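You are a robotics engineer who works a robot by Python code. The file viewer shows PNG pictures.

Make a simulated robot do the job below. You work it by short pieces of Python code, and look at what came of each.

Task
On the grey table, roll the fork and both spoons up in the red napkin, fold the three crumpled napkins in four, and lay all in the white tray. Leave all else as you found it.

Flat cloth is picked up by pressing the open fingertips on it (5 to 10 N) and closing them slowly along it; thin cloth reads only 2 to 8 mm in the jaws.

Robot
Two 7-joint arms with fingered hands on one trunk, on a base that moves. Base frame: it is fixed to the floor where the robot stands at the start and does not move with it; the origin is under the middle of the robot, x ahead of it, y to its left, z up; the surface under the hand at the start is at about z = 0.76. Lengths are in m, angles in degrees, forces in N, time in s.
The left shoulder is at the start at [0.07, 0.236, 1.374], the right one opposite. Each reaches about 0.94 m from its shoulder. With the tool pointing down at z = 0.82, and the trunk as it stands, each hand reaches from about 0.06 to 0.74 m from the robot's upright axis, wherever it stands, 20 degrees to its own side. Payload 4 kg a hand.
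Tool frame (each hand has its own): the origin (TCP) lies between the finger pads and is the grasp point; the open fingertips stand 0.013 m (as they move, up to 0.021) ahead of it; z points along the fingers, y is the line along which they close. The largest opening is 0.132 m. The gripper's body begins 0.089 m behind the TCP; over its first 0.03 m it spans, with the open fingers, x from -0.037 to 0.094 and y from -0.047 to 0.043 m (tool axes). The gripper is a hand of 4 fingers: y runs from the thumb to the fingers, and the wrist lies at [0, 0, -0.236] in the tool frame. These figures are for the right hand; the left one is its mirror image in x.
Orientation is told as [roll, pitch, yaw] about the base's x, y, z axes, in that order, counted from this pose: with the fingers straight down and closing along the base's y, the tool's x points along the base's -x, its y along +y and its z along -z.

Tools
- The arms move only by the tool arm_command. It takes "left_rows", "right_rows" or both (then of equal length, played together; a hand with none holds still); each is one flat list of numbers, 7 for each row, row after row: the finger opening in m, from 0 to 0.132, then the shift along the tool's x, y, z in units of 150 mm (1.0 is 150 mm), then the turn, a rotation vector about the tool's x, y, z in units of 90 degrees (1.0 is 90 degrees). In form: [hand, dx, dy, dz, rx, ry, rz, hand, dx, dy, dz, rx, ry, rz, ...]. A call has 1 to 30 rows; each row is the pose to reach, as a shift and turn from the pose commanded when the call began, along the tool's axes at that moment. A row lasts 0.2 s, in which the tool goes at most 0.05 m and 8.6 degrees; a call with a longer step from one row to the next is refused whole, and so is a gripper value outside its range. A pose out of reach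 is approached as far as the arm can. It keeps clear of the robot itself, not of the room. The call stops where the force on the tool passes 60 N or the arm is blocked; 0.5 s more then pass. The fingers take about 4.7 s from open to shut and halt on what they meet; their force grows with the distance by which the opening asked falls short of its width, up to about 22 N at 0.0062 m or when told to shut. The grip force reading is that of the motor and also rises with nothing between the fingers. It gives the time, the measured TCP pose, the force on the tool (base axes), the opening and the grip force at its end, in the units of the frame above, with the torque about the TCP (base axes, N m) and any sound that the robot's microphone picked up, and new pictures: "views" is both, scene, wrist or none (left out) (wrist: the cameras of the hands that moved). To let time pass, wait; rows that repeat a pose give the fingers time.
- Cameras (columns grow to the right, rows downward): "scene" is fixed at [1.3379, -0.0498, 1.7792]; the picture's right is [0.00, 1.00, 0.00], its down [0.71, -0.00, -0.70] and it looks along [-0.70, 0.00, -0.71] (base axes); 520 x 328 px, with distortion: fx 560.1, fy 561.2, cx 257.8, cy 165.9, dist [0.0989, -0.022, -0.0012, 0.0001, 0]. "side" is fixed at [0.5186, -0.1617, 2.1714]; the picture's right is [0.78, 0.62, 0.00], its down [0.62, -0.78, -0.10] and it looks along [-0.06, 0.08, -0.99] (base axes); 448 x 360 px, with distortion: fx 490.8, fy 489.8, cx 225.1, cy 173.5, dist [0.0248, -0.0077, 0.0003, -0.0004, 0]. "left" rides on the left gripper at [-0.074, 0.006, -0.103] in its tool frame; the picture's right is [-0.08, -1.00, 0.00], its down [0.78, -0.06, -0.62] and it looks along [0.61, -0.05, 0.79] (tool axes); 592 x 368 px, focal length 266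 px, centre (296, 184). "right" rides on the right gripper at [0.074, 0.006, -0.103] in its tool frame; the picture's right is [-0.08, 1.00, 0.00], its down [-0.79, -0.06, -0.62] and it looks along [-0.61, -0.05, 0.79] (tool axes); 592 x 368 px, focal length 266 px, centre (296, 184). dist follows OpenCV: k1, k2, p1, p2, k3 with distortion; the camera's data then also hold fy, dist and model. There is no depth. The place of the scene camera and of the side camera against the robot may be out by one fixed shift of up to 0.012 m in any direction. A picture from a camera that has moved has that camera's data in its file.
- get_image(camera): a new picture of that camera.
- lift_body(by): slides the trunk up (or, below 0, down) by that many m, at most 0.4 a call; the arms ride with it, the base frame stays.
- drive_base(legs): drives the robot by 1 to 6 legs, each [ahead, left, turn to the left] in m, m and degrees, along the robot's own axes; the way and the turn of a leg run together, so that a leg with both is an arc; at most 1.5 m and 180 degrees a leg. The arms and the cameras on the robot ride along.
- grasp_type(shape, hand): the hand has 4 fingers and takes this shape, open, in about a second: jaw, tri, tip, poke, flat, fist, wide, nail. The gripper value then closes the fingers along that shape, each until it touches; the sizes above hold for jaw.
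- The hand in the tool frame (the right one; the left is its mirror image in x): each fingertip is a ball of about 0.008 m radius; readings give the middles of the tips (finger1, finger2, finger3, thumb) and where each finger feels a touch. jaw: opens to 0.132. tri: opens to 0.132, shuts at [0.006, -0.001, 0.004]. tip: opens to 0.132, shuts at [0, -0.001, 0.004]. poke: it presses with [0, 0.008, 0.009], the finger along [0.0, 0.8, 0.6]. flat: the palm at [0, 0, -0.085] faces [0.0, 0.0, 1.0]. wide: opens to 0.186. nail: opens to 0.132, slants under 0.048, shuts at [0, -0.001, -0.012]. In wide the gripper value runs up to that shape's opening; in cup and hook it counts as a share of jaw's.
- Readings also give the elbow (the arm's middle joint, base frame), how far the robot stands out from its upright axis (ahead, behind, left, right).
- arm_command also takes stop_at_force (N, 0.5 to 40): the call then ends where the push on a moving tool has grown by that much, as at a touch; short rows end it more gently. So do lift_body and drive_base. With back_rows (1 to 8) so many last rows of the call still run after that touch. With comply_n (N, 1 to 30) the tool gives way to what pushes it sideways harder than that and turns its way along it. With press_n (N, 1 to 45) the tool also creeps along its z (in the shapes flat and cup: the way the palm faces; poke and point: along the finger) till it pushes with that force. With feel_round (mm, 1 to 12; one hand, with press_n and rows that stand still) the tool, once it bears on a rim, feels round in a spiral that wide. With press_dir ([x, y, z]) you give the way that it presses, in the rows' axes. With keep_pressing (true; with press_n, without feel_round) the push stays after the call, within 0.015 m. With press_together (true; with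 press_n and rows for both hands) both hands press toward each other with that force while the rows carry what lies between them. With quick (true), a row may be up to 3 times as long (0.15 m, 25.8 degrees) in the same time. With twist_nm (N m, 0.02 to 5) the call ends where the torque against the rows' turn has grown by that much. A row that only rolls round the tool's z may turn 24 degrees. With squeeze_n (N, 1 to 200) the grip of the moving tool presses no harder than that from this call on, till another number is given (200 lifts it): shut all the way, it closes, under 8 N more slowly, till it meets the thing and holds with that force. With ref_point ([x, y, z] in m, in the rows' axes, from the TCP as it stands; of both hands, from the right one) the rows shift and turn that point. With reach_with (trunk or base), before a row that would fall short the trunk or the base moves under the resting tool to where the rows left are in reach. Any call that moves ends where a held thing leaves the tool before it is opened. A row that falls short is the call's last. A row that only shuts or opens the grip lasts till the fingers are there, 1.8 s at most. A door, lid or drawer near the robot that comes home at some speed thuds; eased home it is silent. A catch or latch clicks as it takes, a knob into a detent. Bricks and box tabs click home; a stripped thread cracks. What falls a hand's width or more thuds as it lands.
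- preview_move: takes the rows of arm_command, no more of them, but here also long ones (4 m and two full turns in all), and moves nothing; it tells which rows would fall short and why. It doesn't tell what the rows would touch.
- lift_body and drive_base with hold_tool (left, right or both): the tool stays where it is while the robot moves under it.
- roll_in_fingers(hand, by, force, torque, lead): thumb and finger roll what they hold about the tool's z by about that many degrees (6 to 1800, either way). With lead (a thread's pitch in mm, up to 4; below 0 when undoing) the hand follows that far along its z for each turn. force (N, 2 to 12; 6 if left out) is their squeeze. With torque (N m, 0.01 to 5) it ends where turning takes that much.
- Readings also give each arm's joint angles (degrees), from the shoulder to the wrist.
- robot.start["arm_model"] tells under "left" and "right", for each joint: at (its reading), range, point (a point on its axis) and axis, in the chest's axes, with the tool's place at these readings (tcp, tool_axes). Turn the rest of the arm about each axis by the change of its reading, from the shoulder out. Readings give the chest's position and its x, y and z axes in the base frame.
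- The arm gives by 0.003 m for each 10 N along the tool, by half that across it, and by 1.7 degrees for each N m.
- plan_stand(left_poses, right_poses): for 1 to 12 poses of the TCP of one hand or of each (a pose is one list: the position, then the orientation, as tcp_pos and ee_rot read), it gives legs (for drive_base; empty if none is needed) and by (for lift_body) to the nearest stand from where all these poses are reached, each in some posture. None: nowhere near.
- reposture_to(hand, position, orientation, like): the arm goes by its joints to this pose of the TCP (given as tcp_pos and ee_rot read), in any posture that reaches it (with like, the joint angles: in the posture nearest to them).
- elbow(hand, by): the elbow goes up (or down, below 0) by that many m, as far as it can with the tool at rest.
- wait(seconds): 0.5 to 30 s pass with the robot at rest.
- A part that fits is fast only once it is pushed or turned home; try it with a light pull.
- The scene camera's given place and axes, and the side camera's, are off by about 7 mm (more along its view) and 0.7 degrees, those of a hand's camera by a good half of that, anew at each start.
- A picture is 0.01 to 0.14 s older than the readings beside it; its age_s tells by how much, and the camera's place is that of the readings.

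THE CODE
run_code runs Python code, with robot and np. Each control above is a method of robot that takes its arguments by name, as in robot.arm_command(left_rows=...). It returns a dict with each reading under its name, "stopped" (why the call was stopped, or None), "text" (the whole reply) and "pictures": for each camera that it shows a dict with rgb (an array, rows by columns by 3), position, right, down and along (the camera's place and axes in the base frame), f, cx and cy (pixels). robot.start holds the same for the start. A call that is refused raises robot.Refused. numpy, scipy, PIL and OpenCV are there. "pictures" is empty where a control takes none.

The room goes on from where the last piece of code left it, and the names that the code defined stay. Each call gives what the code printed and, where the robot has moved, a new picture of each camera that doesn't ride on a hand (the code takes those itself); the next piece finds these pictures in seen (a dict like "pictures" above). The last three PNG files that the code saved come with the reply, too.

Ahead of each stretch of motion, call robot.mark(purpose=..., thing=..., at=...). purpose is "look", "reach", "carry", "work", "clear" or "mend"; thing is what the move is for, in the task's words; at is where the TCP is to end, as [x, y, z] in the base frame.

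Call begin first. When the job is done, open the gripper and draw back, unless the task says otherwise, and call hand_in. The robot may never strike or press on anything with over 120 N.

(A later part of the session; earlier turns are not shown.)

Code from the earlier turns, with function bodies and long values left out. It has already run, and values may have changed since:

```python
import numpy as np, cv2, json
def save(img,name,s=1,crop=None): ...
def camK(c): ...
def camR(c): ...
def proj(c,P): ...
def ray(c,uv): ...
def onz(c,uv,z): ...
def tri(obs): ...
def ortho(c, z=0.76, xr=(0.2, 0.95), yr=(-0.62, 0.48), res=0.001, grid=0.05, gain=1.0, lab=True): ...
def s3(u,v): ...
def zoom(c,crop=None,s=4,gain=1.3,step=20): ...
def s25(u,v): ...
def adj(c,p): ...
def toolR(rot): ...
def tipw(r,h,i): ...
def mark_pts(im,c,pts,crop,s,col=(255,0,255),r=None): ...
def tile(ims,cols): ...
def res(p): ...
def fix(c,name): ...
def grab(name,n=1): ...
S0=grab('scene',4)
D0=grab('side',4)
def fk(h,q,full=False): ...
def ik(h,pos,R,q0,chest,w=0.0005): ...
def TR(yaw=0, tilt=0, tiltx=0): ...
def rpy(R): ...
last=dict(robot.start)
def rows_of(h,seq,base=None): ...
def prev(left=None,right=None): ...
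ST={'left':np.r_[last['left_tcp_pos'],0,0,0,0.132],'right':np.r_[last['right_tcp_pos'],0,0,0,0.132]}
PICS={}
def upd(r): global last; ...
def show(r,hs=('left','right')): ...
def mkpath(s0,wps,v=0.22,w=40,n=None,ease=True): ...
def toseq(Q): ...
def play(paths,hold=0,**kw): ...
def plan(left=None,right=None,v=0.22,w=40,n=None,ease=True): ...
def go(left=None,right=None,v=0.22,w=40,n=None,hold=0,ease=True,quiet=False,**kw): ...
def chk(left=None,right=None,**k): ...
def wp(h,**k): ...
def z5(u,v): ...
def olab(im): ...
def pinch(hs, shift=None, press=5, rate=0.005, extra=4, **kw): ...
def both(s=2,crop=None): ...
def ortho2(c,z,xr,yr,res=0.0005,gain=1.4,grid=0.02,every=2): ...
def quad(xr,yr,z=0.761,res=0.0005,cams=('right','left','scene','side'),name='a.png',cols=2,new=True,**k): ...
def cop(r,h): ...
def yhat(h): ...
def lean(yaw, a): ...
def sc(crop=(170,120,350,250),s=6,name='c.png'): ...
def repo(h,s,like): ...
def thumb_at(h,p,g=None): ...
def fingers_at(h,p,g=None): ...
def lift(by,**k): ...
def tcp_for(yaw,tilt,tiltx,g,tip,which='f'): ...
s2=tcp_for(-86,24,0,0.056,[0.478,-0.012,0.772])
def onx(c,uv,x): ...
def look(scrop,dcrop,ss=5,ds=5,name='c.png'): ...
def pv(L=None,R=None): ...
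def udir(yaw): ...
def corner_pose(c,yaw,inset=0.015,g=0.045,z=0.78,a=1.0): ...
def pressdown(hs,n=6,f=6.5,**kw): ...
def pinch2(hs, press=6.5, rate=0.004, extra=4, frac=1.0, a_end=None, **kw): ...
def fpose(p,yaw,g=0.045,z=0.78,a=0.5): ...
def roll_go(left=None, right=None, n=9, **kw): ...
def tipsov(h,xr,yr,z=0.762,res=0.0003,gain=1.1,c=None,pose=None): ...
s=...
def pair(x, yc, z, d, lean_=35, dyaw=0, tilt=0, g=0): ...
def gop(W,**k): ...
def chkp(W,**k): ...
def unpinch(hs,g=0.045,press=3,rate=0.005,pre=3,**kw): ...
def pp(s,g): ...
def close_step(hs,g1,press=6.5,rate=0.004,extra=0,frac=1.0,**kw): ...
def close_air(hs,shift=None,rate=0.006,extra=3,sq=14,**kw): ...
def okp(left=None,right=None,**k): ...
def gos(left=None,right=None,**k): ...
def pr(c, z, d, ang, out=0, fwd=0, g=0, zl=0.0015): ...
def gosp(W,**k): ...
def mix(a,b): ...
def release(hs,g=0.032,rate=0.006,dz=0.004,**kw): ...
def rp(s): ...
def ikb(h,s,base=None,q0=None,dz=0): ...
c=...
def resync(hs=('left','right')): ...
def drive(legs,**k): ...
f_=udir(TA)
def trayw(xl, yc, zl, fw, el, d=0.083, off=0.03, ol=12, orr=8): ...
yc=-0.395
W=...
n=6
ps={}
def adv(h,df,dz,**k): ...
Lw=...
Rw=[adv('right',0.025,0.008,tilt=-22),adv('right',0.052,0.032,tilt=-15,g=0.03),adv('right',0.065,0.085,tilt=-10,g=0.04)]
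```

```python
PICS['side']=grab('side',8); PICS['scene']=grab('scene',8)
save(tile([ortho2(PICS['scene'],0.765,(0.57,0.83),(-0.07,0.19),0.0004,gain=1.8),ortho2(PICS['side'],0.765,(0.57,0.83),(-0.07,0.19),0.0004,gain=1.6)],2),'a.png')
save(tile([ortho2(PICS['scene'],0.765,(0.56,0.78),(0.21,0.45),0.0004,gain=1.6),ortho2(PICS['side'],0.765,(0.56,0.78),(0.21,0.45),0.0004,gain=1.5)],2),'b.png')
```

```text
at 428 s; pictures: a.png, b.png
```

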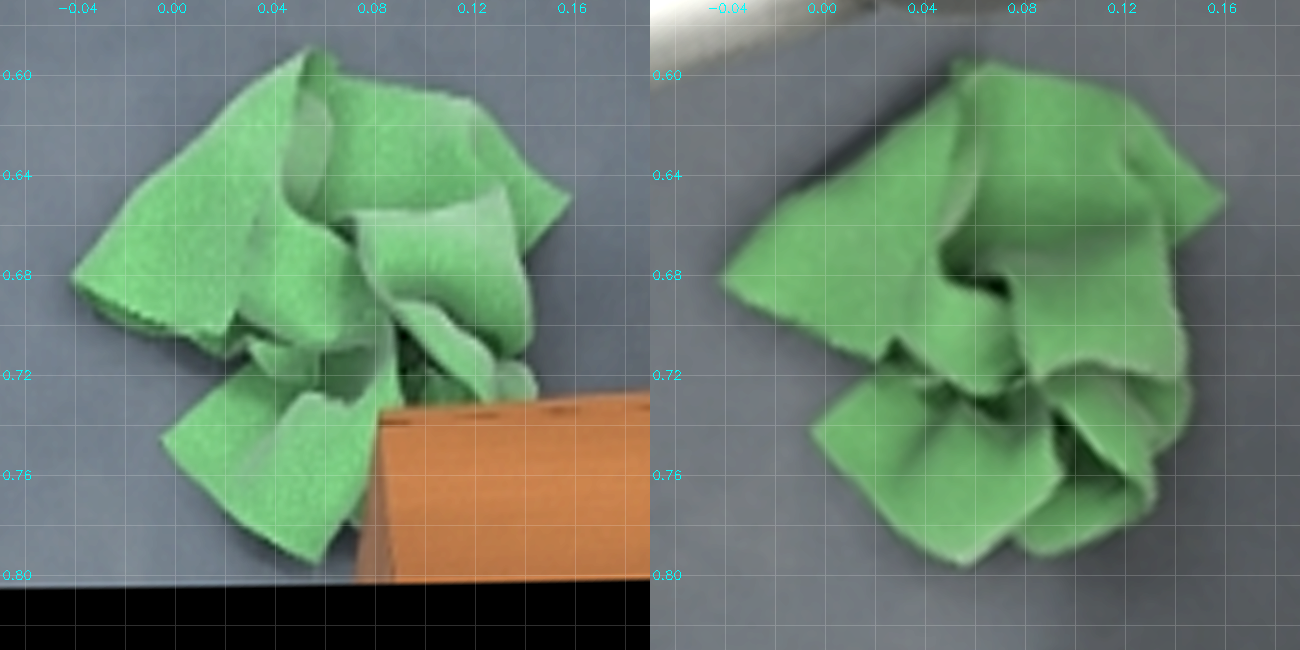

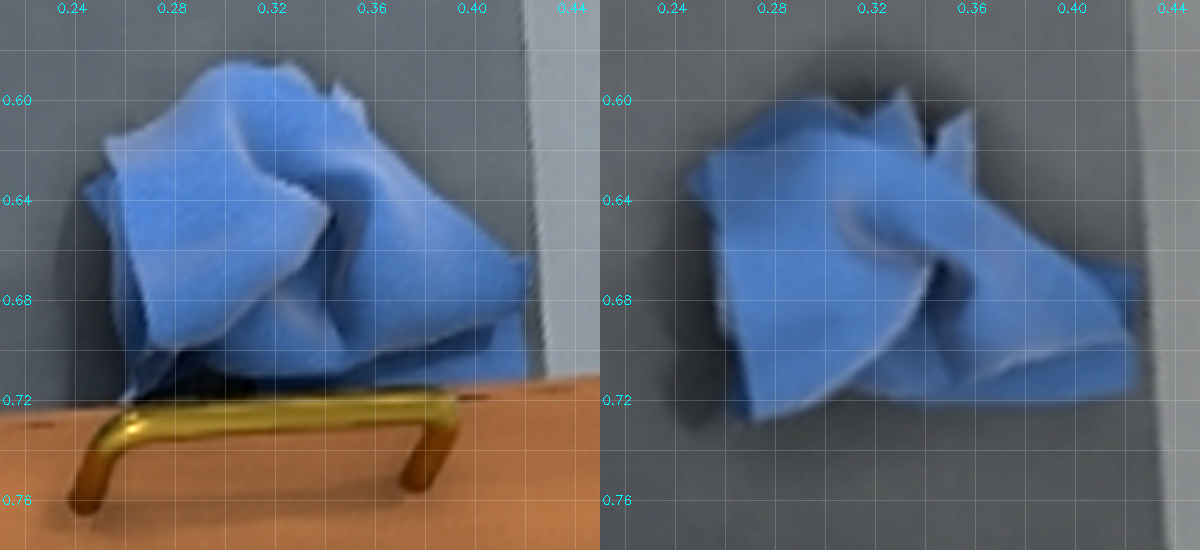

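```python
def drive_to(x,y,th,**k):
    x0,y0,t0=last['robot x, y, heading']; m=np.radians((th+t0)/2); d=np.array([x-x0,y-y0])
    a=np.cos(m)*d[0]+np.sin(m)*d[1]; l=-np.sin(m)*d[0]+np.cos(m)*d[1]
    return drive([[float(a),float(l),float(th-t0)]],**k)
robot.mark(purpose='reach',thing='green napkin',at=[0.68,0.14,0.88])
r=drive_to(0.06,-0.05,-6)
Lw=[[0.68,0.02,0.90,-268,-8,-8,0.046],[0.69,0.115,0.90,-270,-8,0,0.046]]
Rw=[[0.69,-0.10,0.90,95,-14,5,0.046],[0.71,-0.015,0.90,90,-18,4,0.046]]
r=gos(Lw,Rw,views='wrist')
both()
```

```text
t 429.9 stopped: None
  left [0.6903, -0.115, 0.8777] [-10.1, 10.7, 96.9] F [-0.3, -1.2, 0.4] w 0.0394 gf 0.0 q [89.9, 9.9, -110.5, 74.5, -57.7, -2.9, -10.5]
  right [0.7063, -0.2253, 0.8743] [-10.7, -8.5, 101.4] F [-0.4, 1.1, 0.4] w 0.0387 gf 0.2 q [95.8, 19.6, -123.7, 73.2, -46.6, 13.4, -47.7]
[0.0637, -0.0485, -6.2] [0.068, -0.0473, 1.289]
t 432.5 stopped: None
  left [0.69, 0.1149, 0.9] [-7.8, -0.1, 89.9] F [-0.5, -1.4, 0.5] w 0.0451 gf 0.1 q [98.7, 33.9, -117.5, 88.9, -63.7, 0.6, -29.0]
  right [0.7098, -0.0153, 0.8996] [-18.0, -3.9, 90.0] F [-0.7, 0.6, 0.2] w 0.0446 gf 0.1 q [94.8, -7.7, -117.2, 64.1, -56.2, 0.5, -20.0]
   {"left joints allow a turn about the tool's z of": [150.0, -210.0], "right joints allow a turn about the tool's z of": [270.0, -170.0]}
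at 432 s; pictures: scene, side, a.png
```

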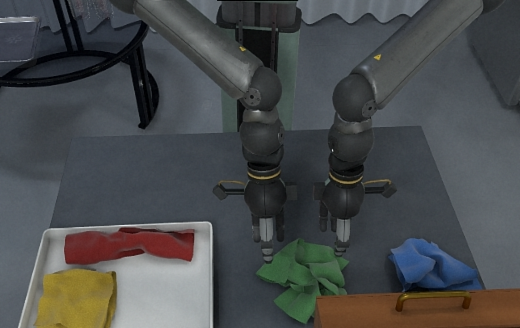

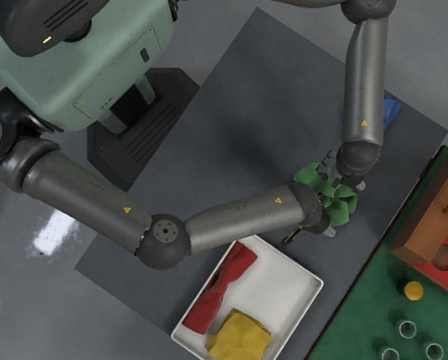

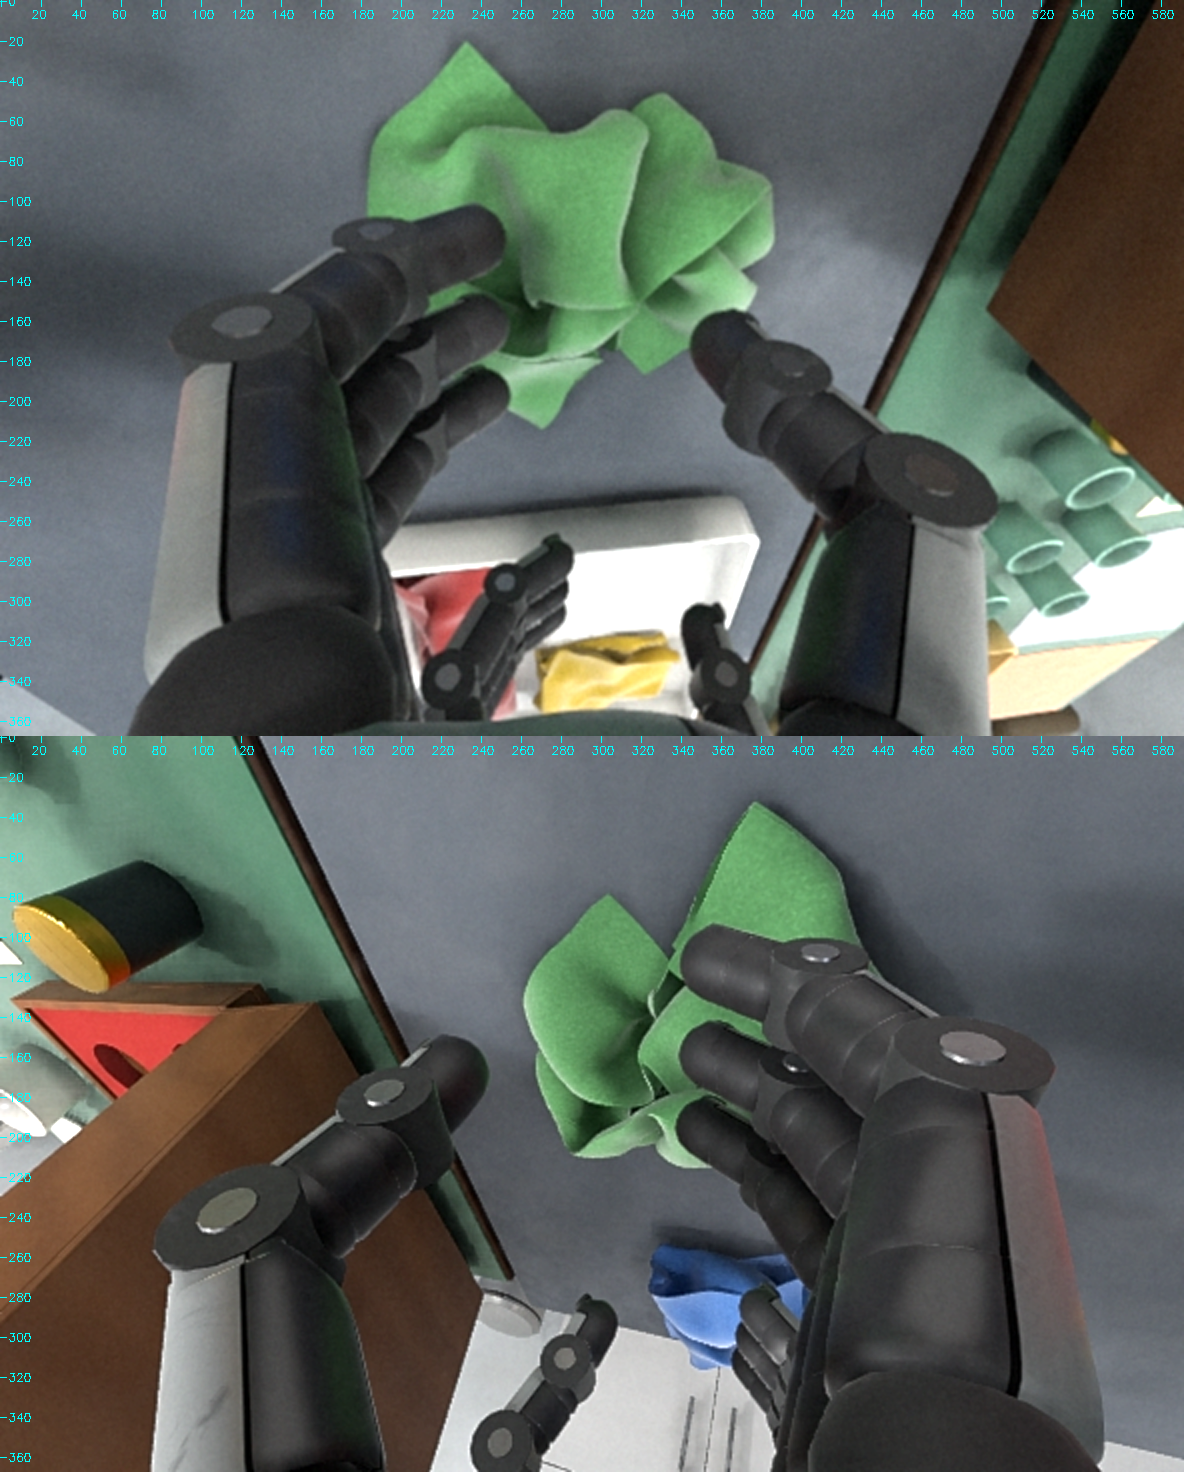

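```python
PICS['left']=grab('left',4); PICS['right']=grab('right',4)
save(zoom(PICS['left'],(170,10,400,225),5.5,1.35,20),'a.png')
save(zoom(PICS['right'],(245,20,455,225),5.5,1.35,20),'b.png')
```

```text
at 432 s; pictures: a.png, b.png
```

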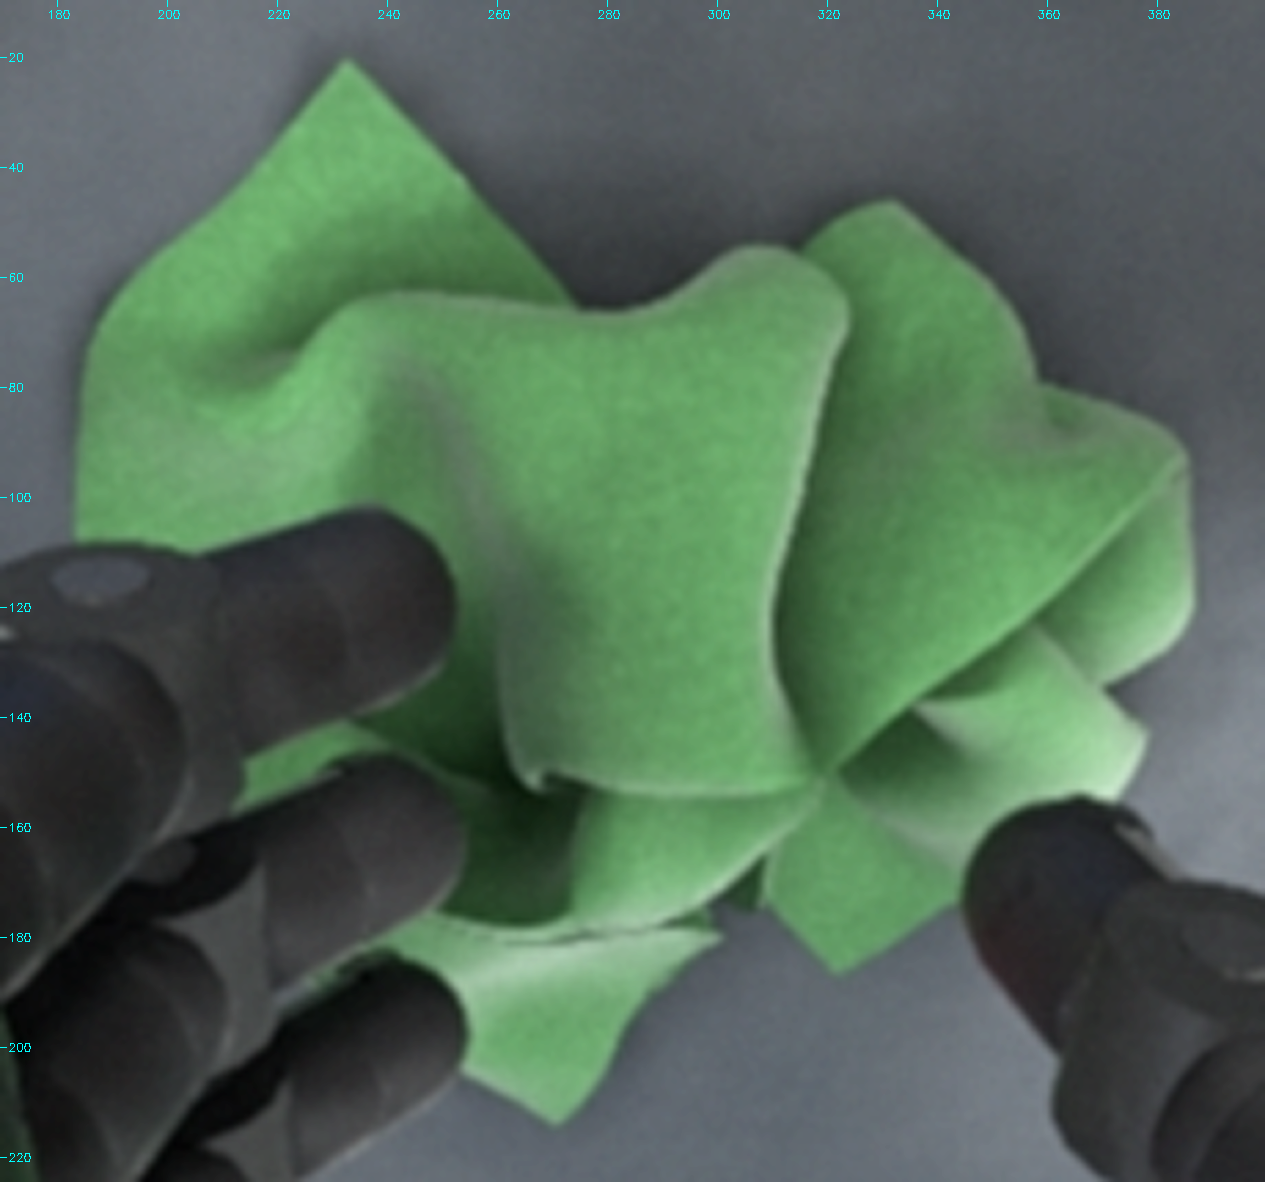

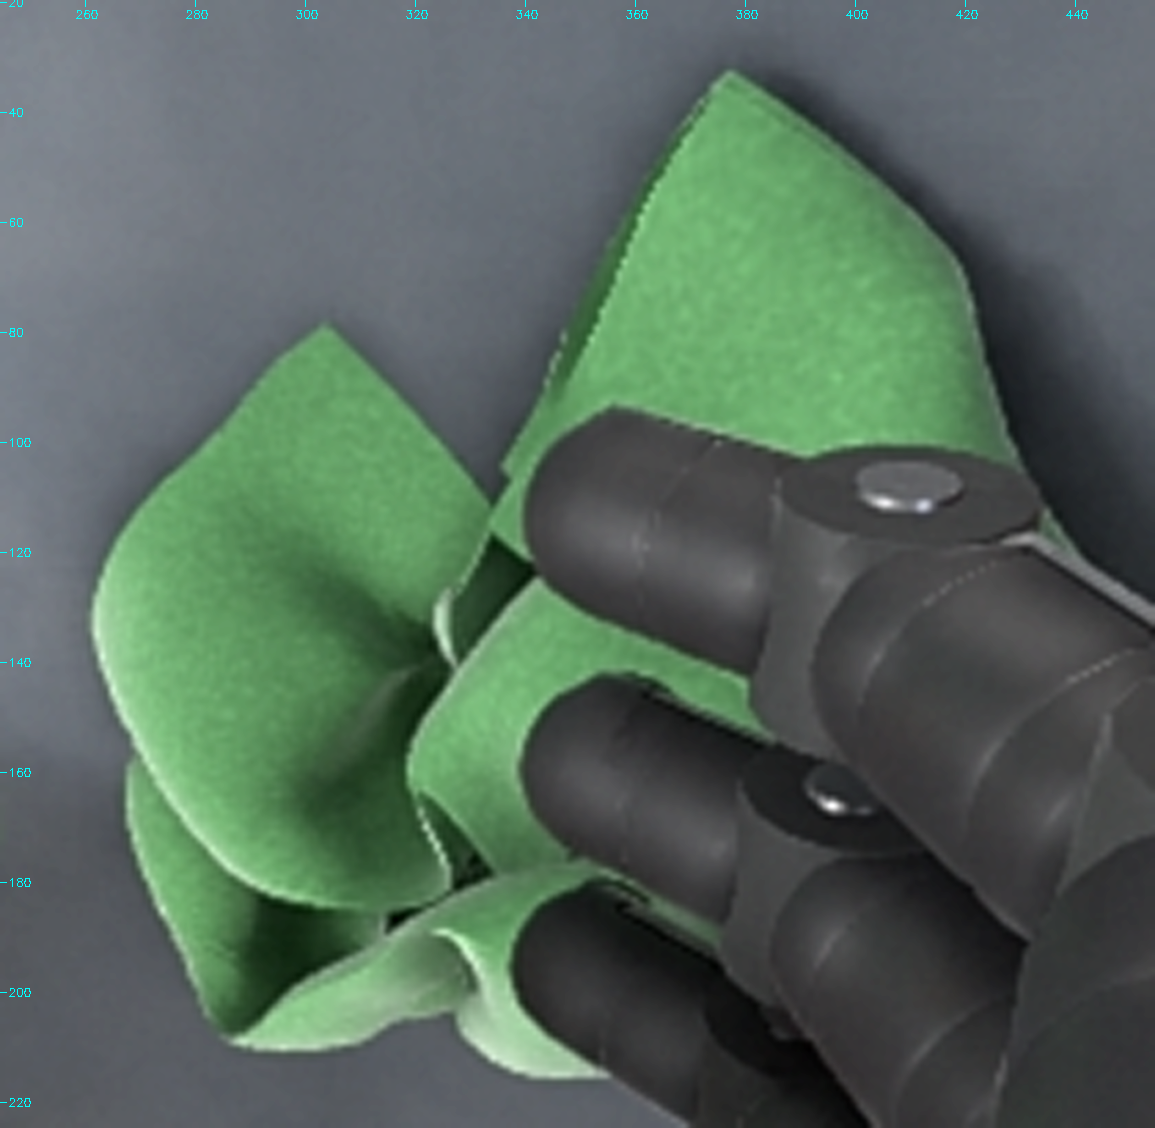

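```python
import inspect
quad((0.56,0.84),(-0.09,0.2),res=0.0005,name='a.png')
look((150,100,470,260),(120,60,400,300),3,3)
```

```text
at 432 s; pictures: a.png, c.png
```

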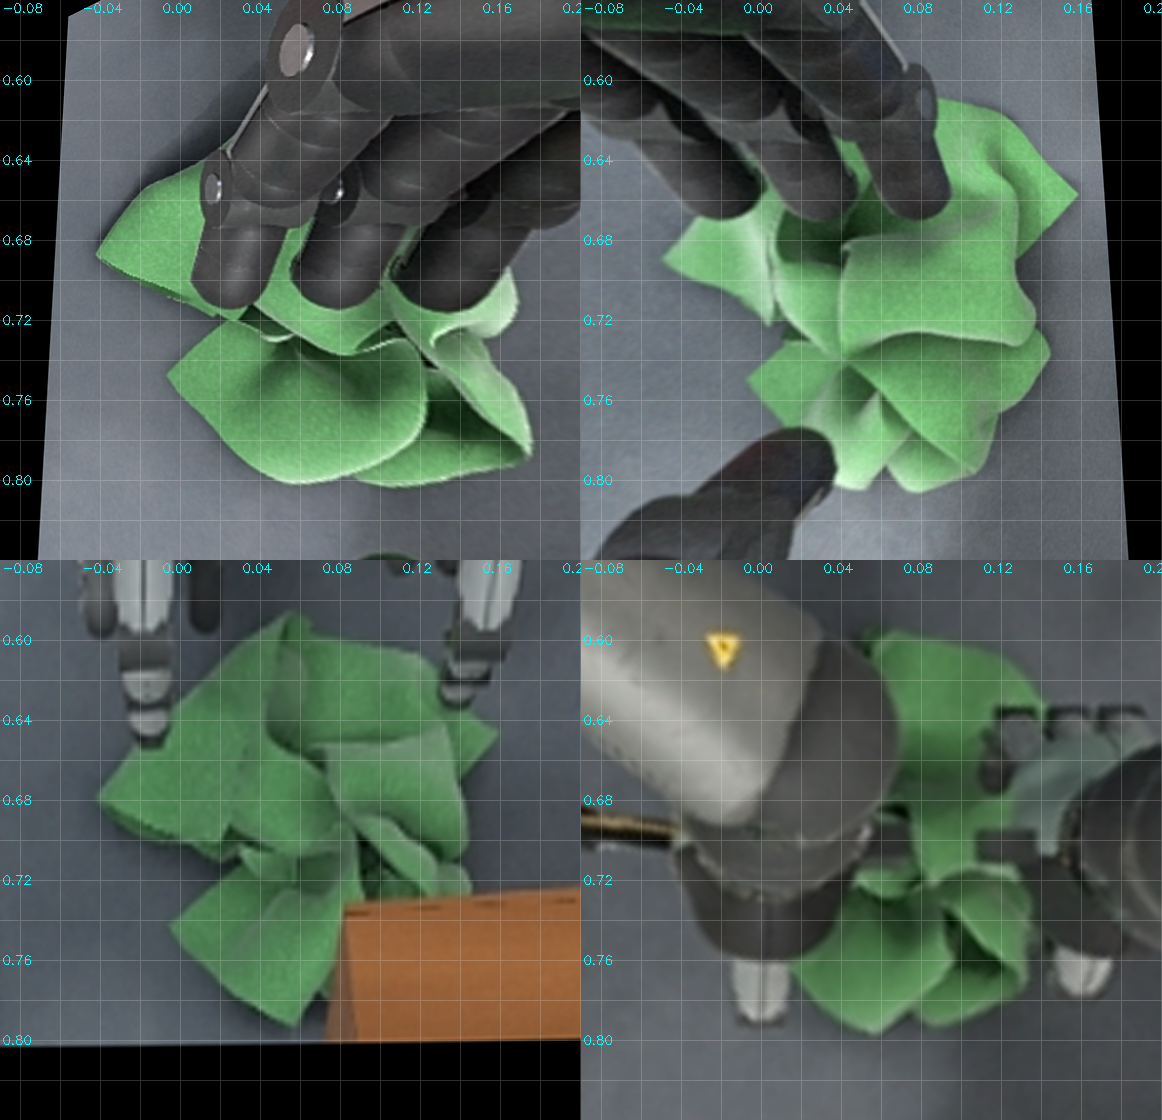

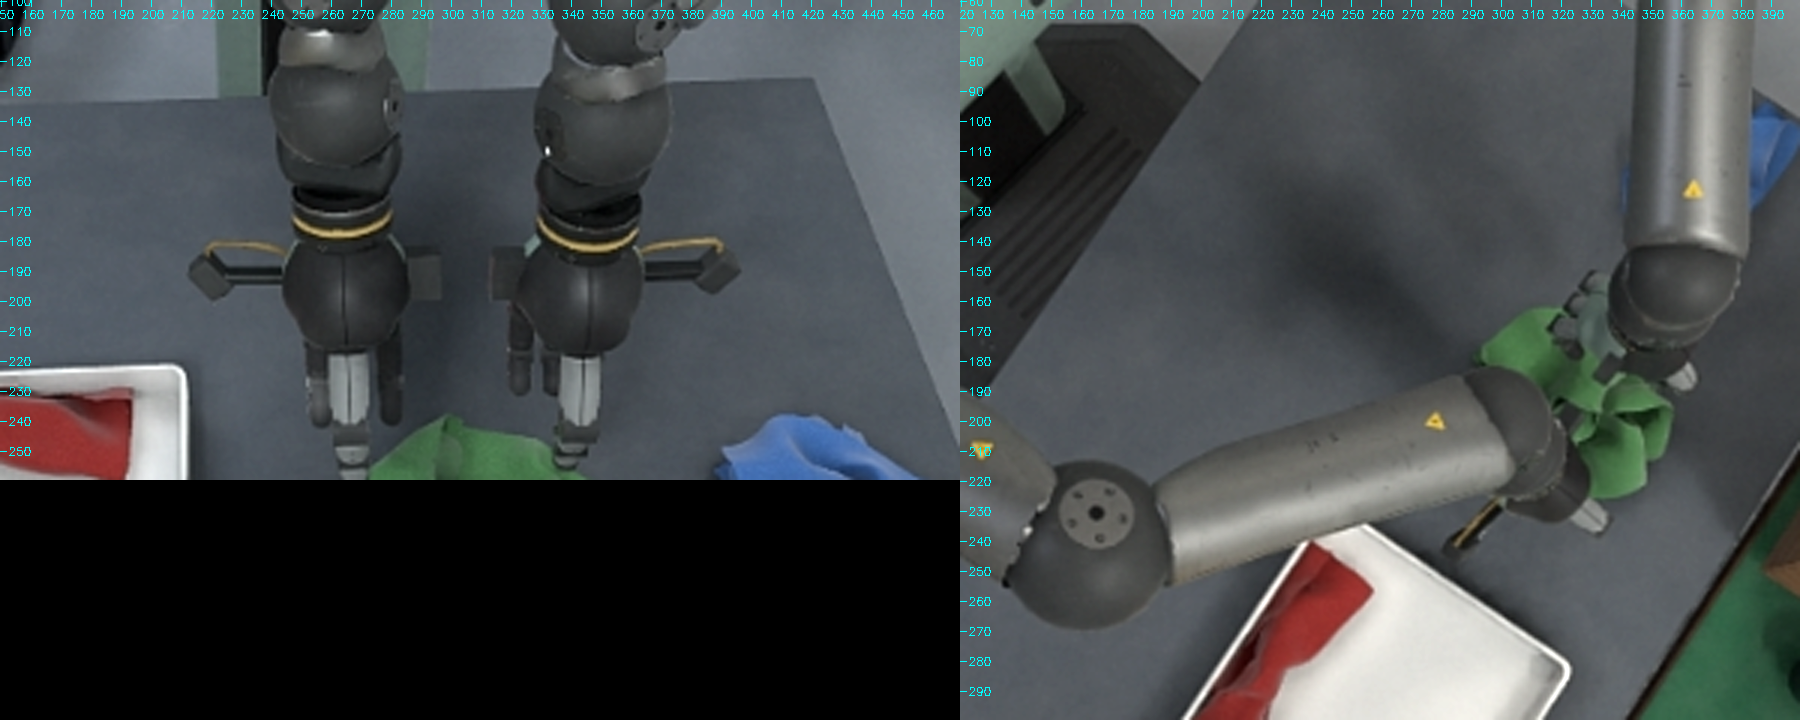

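```python
PICS['left']=grab('left',3); PICS['right']=grab('right',3)
save(zoom(PICS['left'],(130,0,450,270),4,1.1),'a.png')
save(zoom(PICS['right'],(130,0,450,270),4,1.1),'b.png')
a=ortho2(S0['scene'] if 'scene' in S0 else S0,0.765,(0.56,0.84),(-0.09,0.2),0.0004); 
b=ortho2(D0['side'] if 'side' in D0 else D0,0.765,(0.56,0.84),(-0.09,0.2),0.0004)
save(np.hstack([a,b]),'c.png')
```

```text
at 432 s; pictures: a.png, b.png, c.png
```

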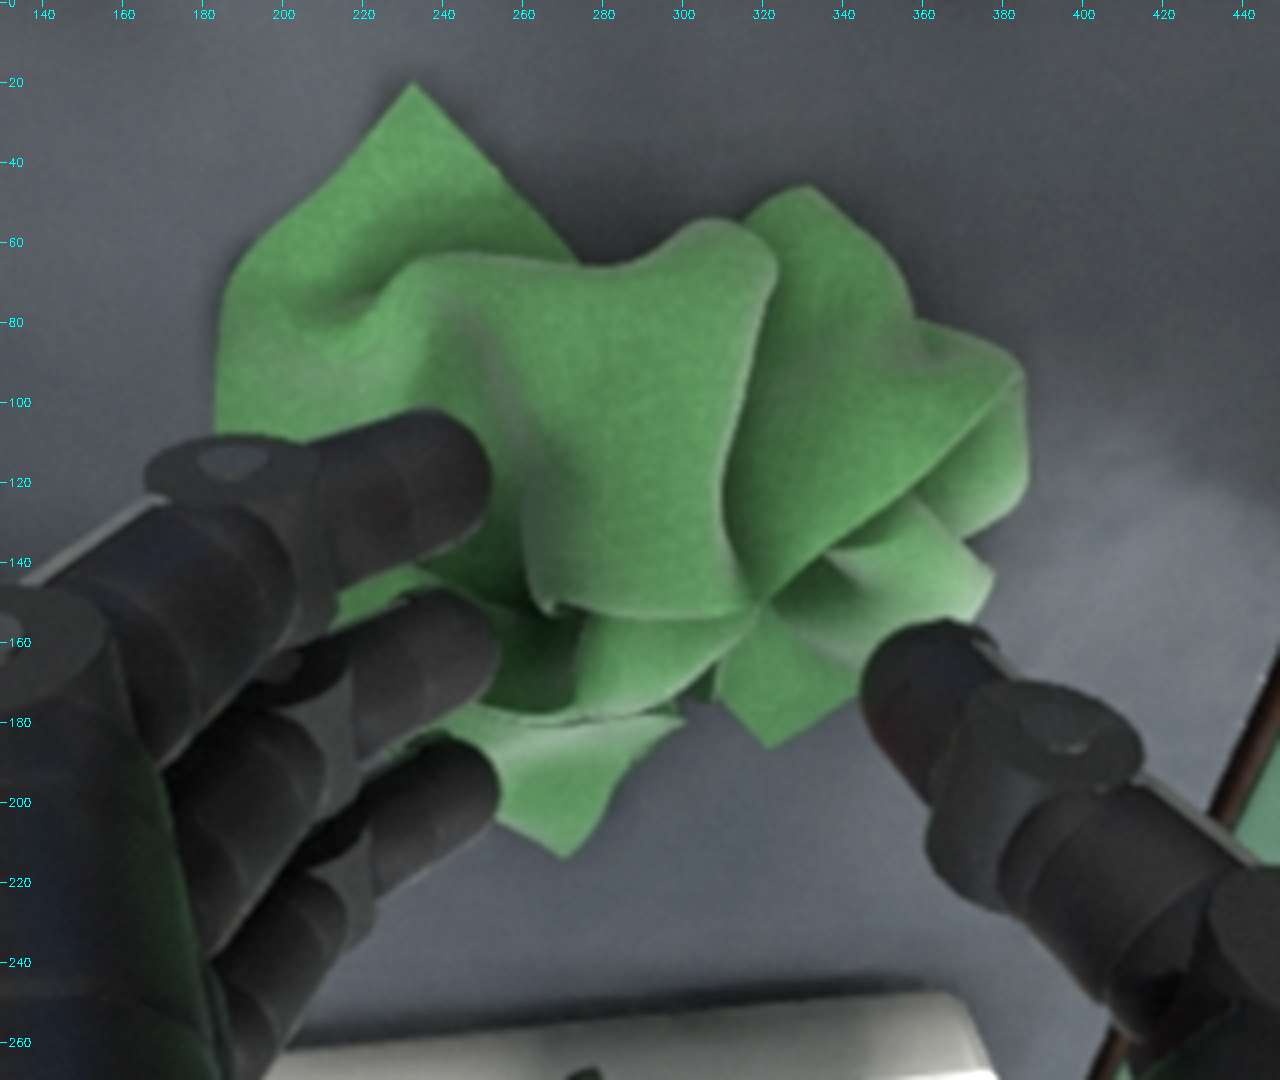

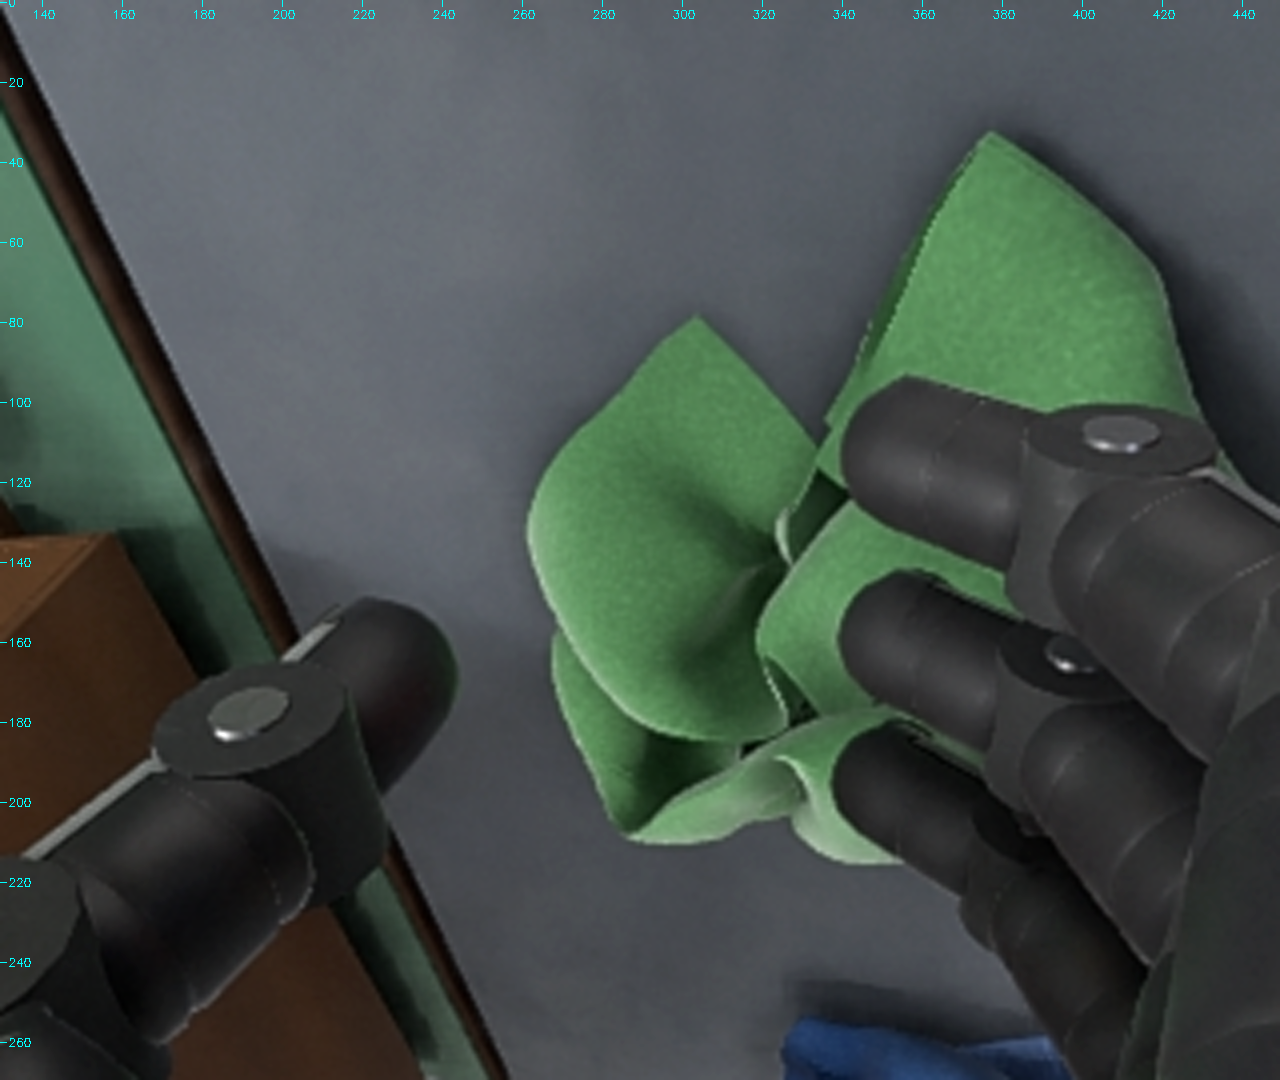

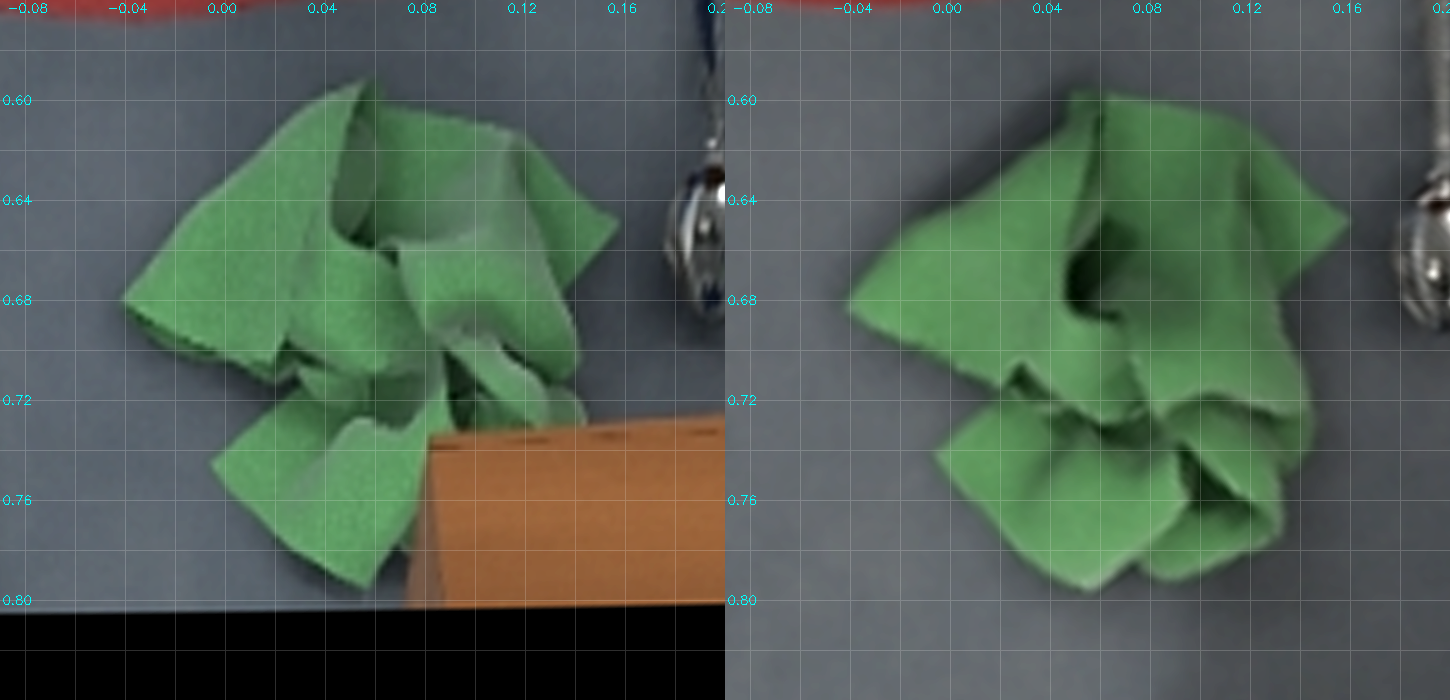

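```python
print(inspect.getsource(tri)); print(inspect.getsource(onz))
L=PICS['left'];R=PICS['right']
for px in [(233,20.5),(235,63),(210,85),(275,66),(305,55),(322,65),(210,47),(186,72)]:
    print(px,[onz(L,px,z).round(3)[:2].tolist() for z in (0.761,0.775,0.79,0.805)])
for a,b in [((270,213),(377,33)),((299,180),(333,116)),((383,92),(287,208)),((322,186),(303.5,78.5))]:
    print(tri([L,R],[a,b]) if True else None)
s=fpose((0.648,0.137),-365,g=0.036,z=0.782,a=1); print(s, ikb('left',s))
s2=fpose((0.749,0.022),185,g=0.046,z=0.78,a=1); print(s2, ikb('right',s2))
a=tipsov('left',(0.58,0.74),(0.03,0.19),pose=s,res=0.00025); b=tipsov('left',(0.58,0.74),(0.03,0.19),pose=s,res=0.00025,c=D0['side'] if 'side' in D0 else D0)
c=tipsov('right',(0.68,0.84),(-0.03,0.13),pose=s2,res=0.00025)
save(tile([a,b,c],3),'a.png')
```

```text
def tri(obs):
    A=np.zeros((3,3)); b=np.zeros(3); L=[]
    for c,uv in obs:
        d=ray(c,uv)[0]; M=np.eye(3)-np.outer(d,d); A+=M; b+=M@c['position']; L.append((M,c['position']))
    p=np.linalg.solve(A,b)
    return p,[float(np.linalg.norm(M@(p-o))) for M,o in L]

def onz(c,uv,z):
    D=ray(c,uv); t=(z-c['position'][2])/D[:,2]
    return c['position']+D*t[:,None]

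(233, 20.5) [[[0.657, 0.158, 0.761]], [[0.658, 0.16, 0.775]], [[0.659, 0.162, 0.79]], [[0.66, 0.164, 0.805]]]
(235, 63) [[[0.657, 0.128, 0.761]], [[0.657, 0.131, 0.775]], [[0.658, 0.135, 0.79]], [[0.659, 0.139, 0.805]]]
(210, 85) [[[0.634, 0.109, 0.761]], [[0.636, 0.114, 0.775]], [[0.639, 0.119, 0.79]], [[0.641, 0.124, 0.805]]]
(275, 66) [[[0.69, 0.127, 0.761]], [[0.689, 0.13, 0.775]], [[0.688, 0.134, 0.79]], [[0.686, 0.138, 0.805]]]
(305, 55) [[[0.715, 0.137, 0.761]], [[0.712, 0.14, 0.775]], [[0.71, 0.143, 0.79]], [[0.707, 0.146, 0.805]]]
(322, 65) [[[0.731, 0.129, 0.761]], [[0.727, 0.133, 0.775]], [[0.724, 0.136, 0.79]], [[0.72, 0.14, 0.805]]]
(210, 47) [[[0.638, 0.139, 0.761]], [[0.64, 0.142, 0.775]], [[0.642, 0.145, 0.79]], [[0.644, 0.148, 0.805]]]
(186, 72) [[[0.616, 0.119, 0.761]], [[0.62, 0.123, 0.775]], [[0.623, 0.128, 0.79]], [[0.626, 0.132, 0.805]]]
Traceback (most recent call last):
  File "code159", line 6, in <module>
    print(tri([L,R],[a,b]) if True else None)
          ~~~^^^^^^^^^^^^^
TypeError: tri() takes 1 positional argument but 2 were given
at 432 s; pictures: none, as the robot has not moved
```

```python
for a,b in [((270,213),(377,33)),((299,180),(333,116)),((383,92),(287,208)),((322,186),(303.5,78.5))]:
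    print(tri([(L,a),(R,b)]))
s=fpose((0.652,0.139),-368,g=0.036,z=0.782,a=1); print(s, ikb('left',s))
s2=fpose((0.751,0.022),185,g=0.046,z=0.78,a=1); print(s2, ikb('right',s2))
a=tipsov('left',(0.58,0.74),(0.03,0.19),pose=s,res=0.00025); b=tipsov('left',(0.58,0.74),(0.03,0.19),pose=s-np.array([0.008,0,0,0,0,0,0]),res=0.00025,c=D0['side'] if 'side' in D0 else D0)
c=tipsov('right',(0.68,0.84),(-0.03,0.13),pose=s2,res=0.00025)
save(tile([a,b,c],3),'a.png')
```

```text
(array([ 0.68735858, -0.04303836,  0.76559644]), [0.0005707514902387118, 0.0005707514902385288])
(array([0.71687421, 0.01799864, 0.77978793]), [0.00010488858060446413, 0.00010488858060461593])
(array([0.7678487 , 0.12268594, 0.80494332]), [0.003108965769223168, 0.0031089657692232185])
(array([ 0.7487185 , -0.00666769,  0.76024613]), [0.0010610263520578558, 0.0010610263520576795])
[ 6.48369365e-01  1.13170615e-01  7.82000000e-01 -3.68000000e+02
 -1.39173101e-01  9.90268069e-01  3.60000000e-02] (array([  97.,   20., -144.,   82.,  -41.,   12., -117.]), np.float64(0.0), np.float64(0.0), array([0.5 , 0.25, 1.3 ]))
[ 7.48290569e-01  5.29642263e-02  7.80000000e-01  1.85000000e+02
 -8.71557427e-02 -9.96194698e-01  4.60000000e-02] (array([  80.,  -23., -139.,   31.,  -39.,   26., -115.]), np.float64(0.0411), np.float64(15.3), array([ 0.43, -0.16,  1.21]))
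at 432 s; pictures: a.png
```

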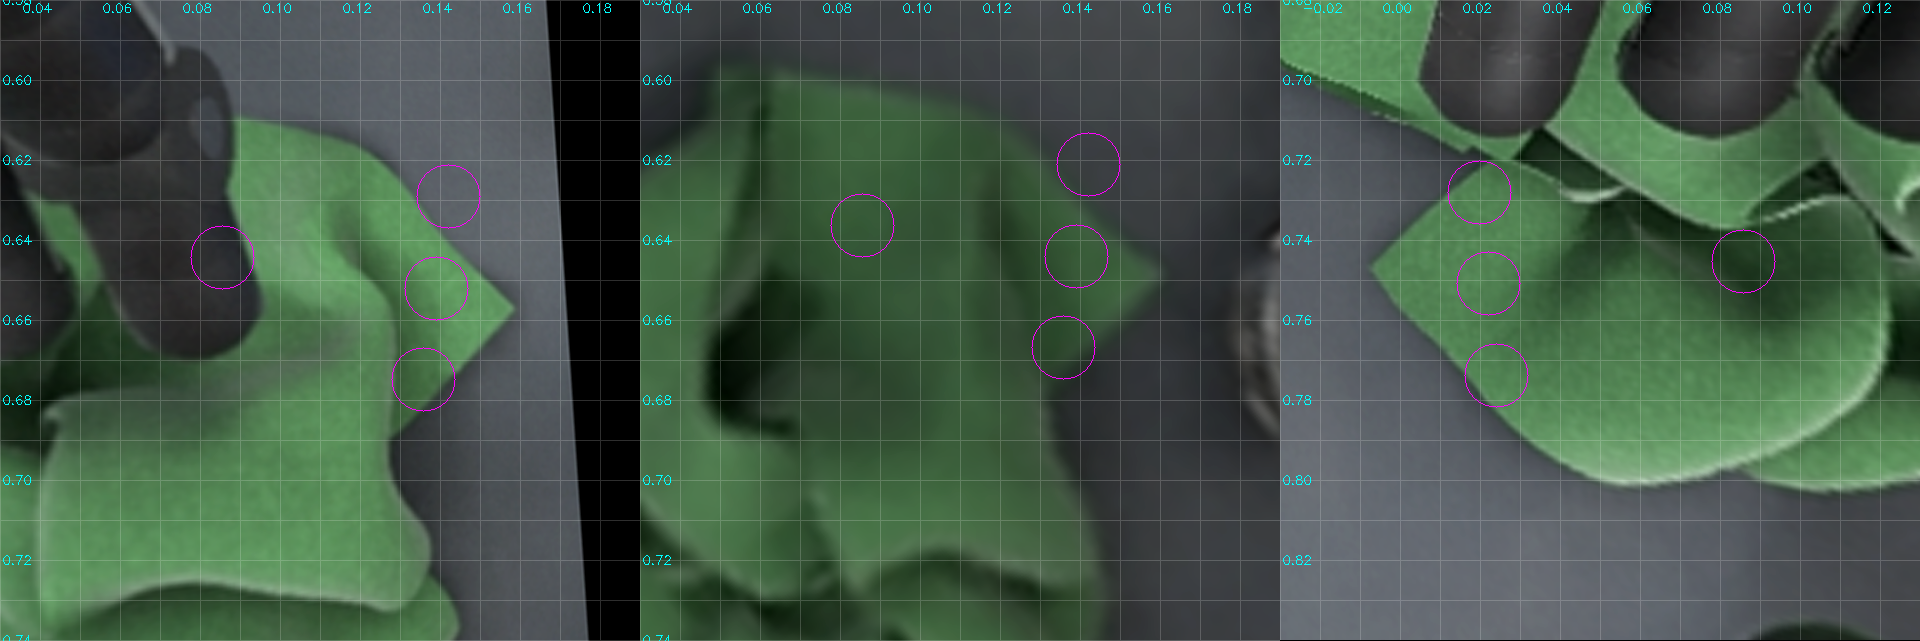

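```python
s=fpose((0.653,0.137),-360,g=0.036,z=0.783,a=1); print(s)
robot.mark(purpose='reach',thing='green napkin',at=[float(v) for v in s[:3]])
a=s.copy(); a[1]+=0.012; a[2]=0.845; a[3]=-345; a[0]+=0.008; a[4]=-2
b=s.copy(); b[1]+=0.009; b[2]=0.797
r1=wp('right',x=0.68,y=-0.065,z=0.905,tilt=-14)
r=gos([a,b,s],[r1,r1,r1],views='wrist')
PICS['left']=grab('left',2);PICS['right']=grab('right',2)
both(2)
save(tipsov('left',(0.58,0.74),(0.03,0.19),res=0.00025),'b.png')
```

```text
[ 6.53000000e-01  1.10916698e-01  7.83000000e-01 -3.60000000e+02
  2.44929360e-16  1.00000000e+00  3.60000000e-02]
t 435.8 stopped: None
  left [0.6537, 0.1097, 0.7829] [0.7, -0.1, -0.1] F [-0.5, -0.9, 0.6] w 0.0366 gf 0.1 q [88.8, 26.8, -125.1, 79.0, -55.1, 4.7, -119.8]
  right [0.6799, -0.0651, 0.9057] [-14.2, -4.1, 89.8] F [-0.6, 0.9, 0.3] w 0.0446 gf 0.0 q [97.0, 1.7, -115.6, 75.8, -58.0, 0.7, -19.0]
   {"left joints allow a turn about the tool's z of": [60.0, -310.0], "right joints allow a turn about the tool's z of": [210.0, -170.0]}
at 436 s; pictures: scene, side, a.png, b.png
```

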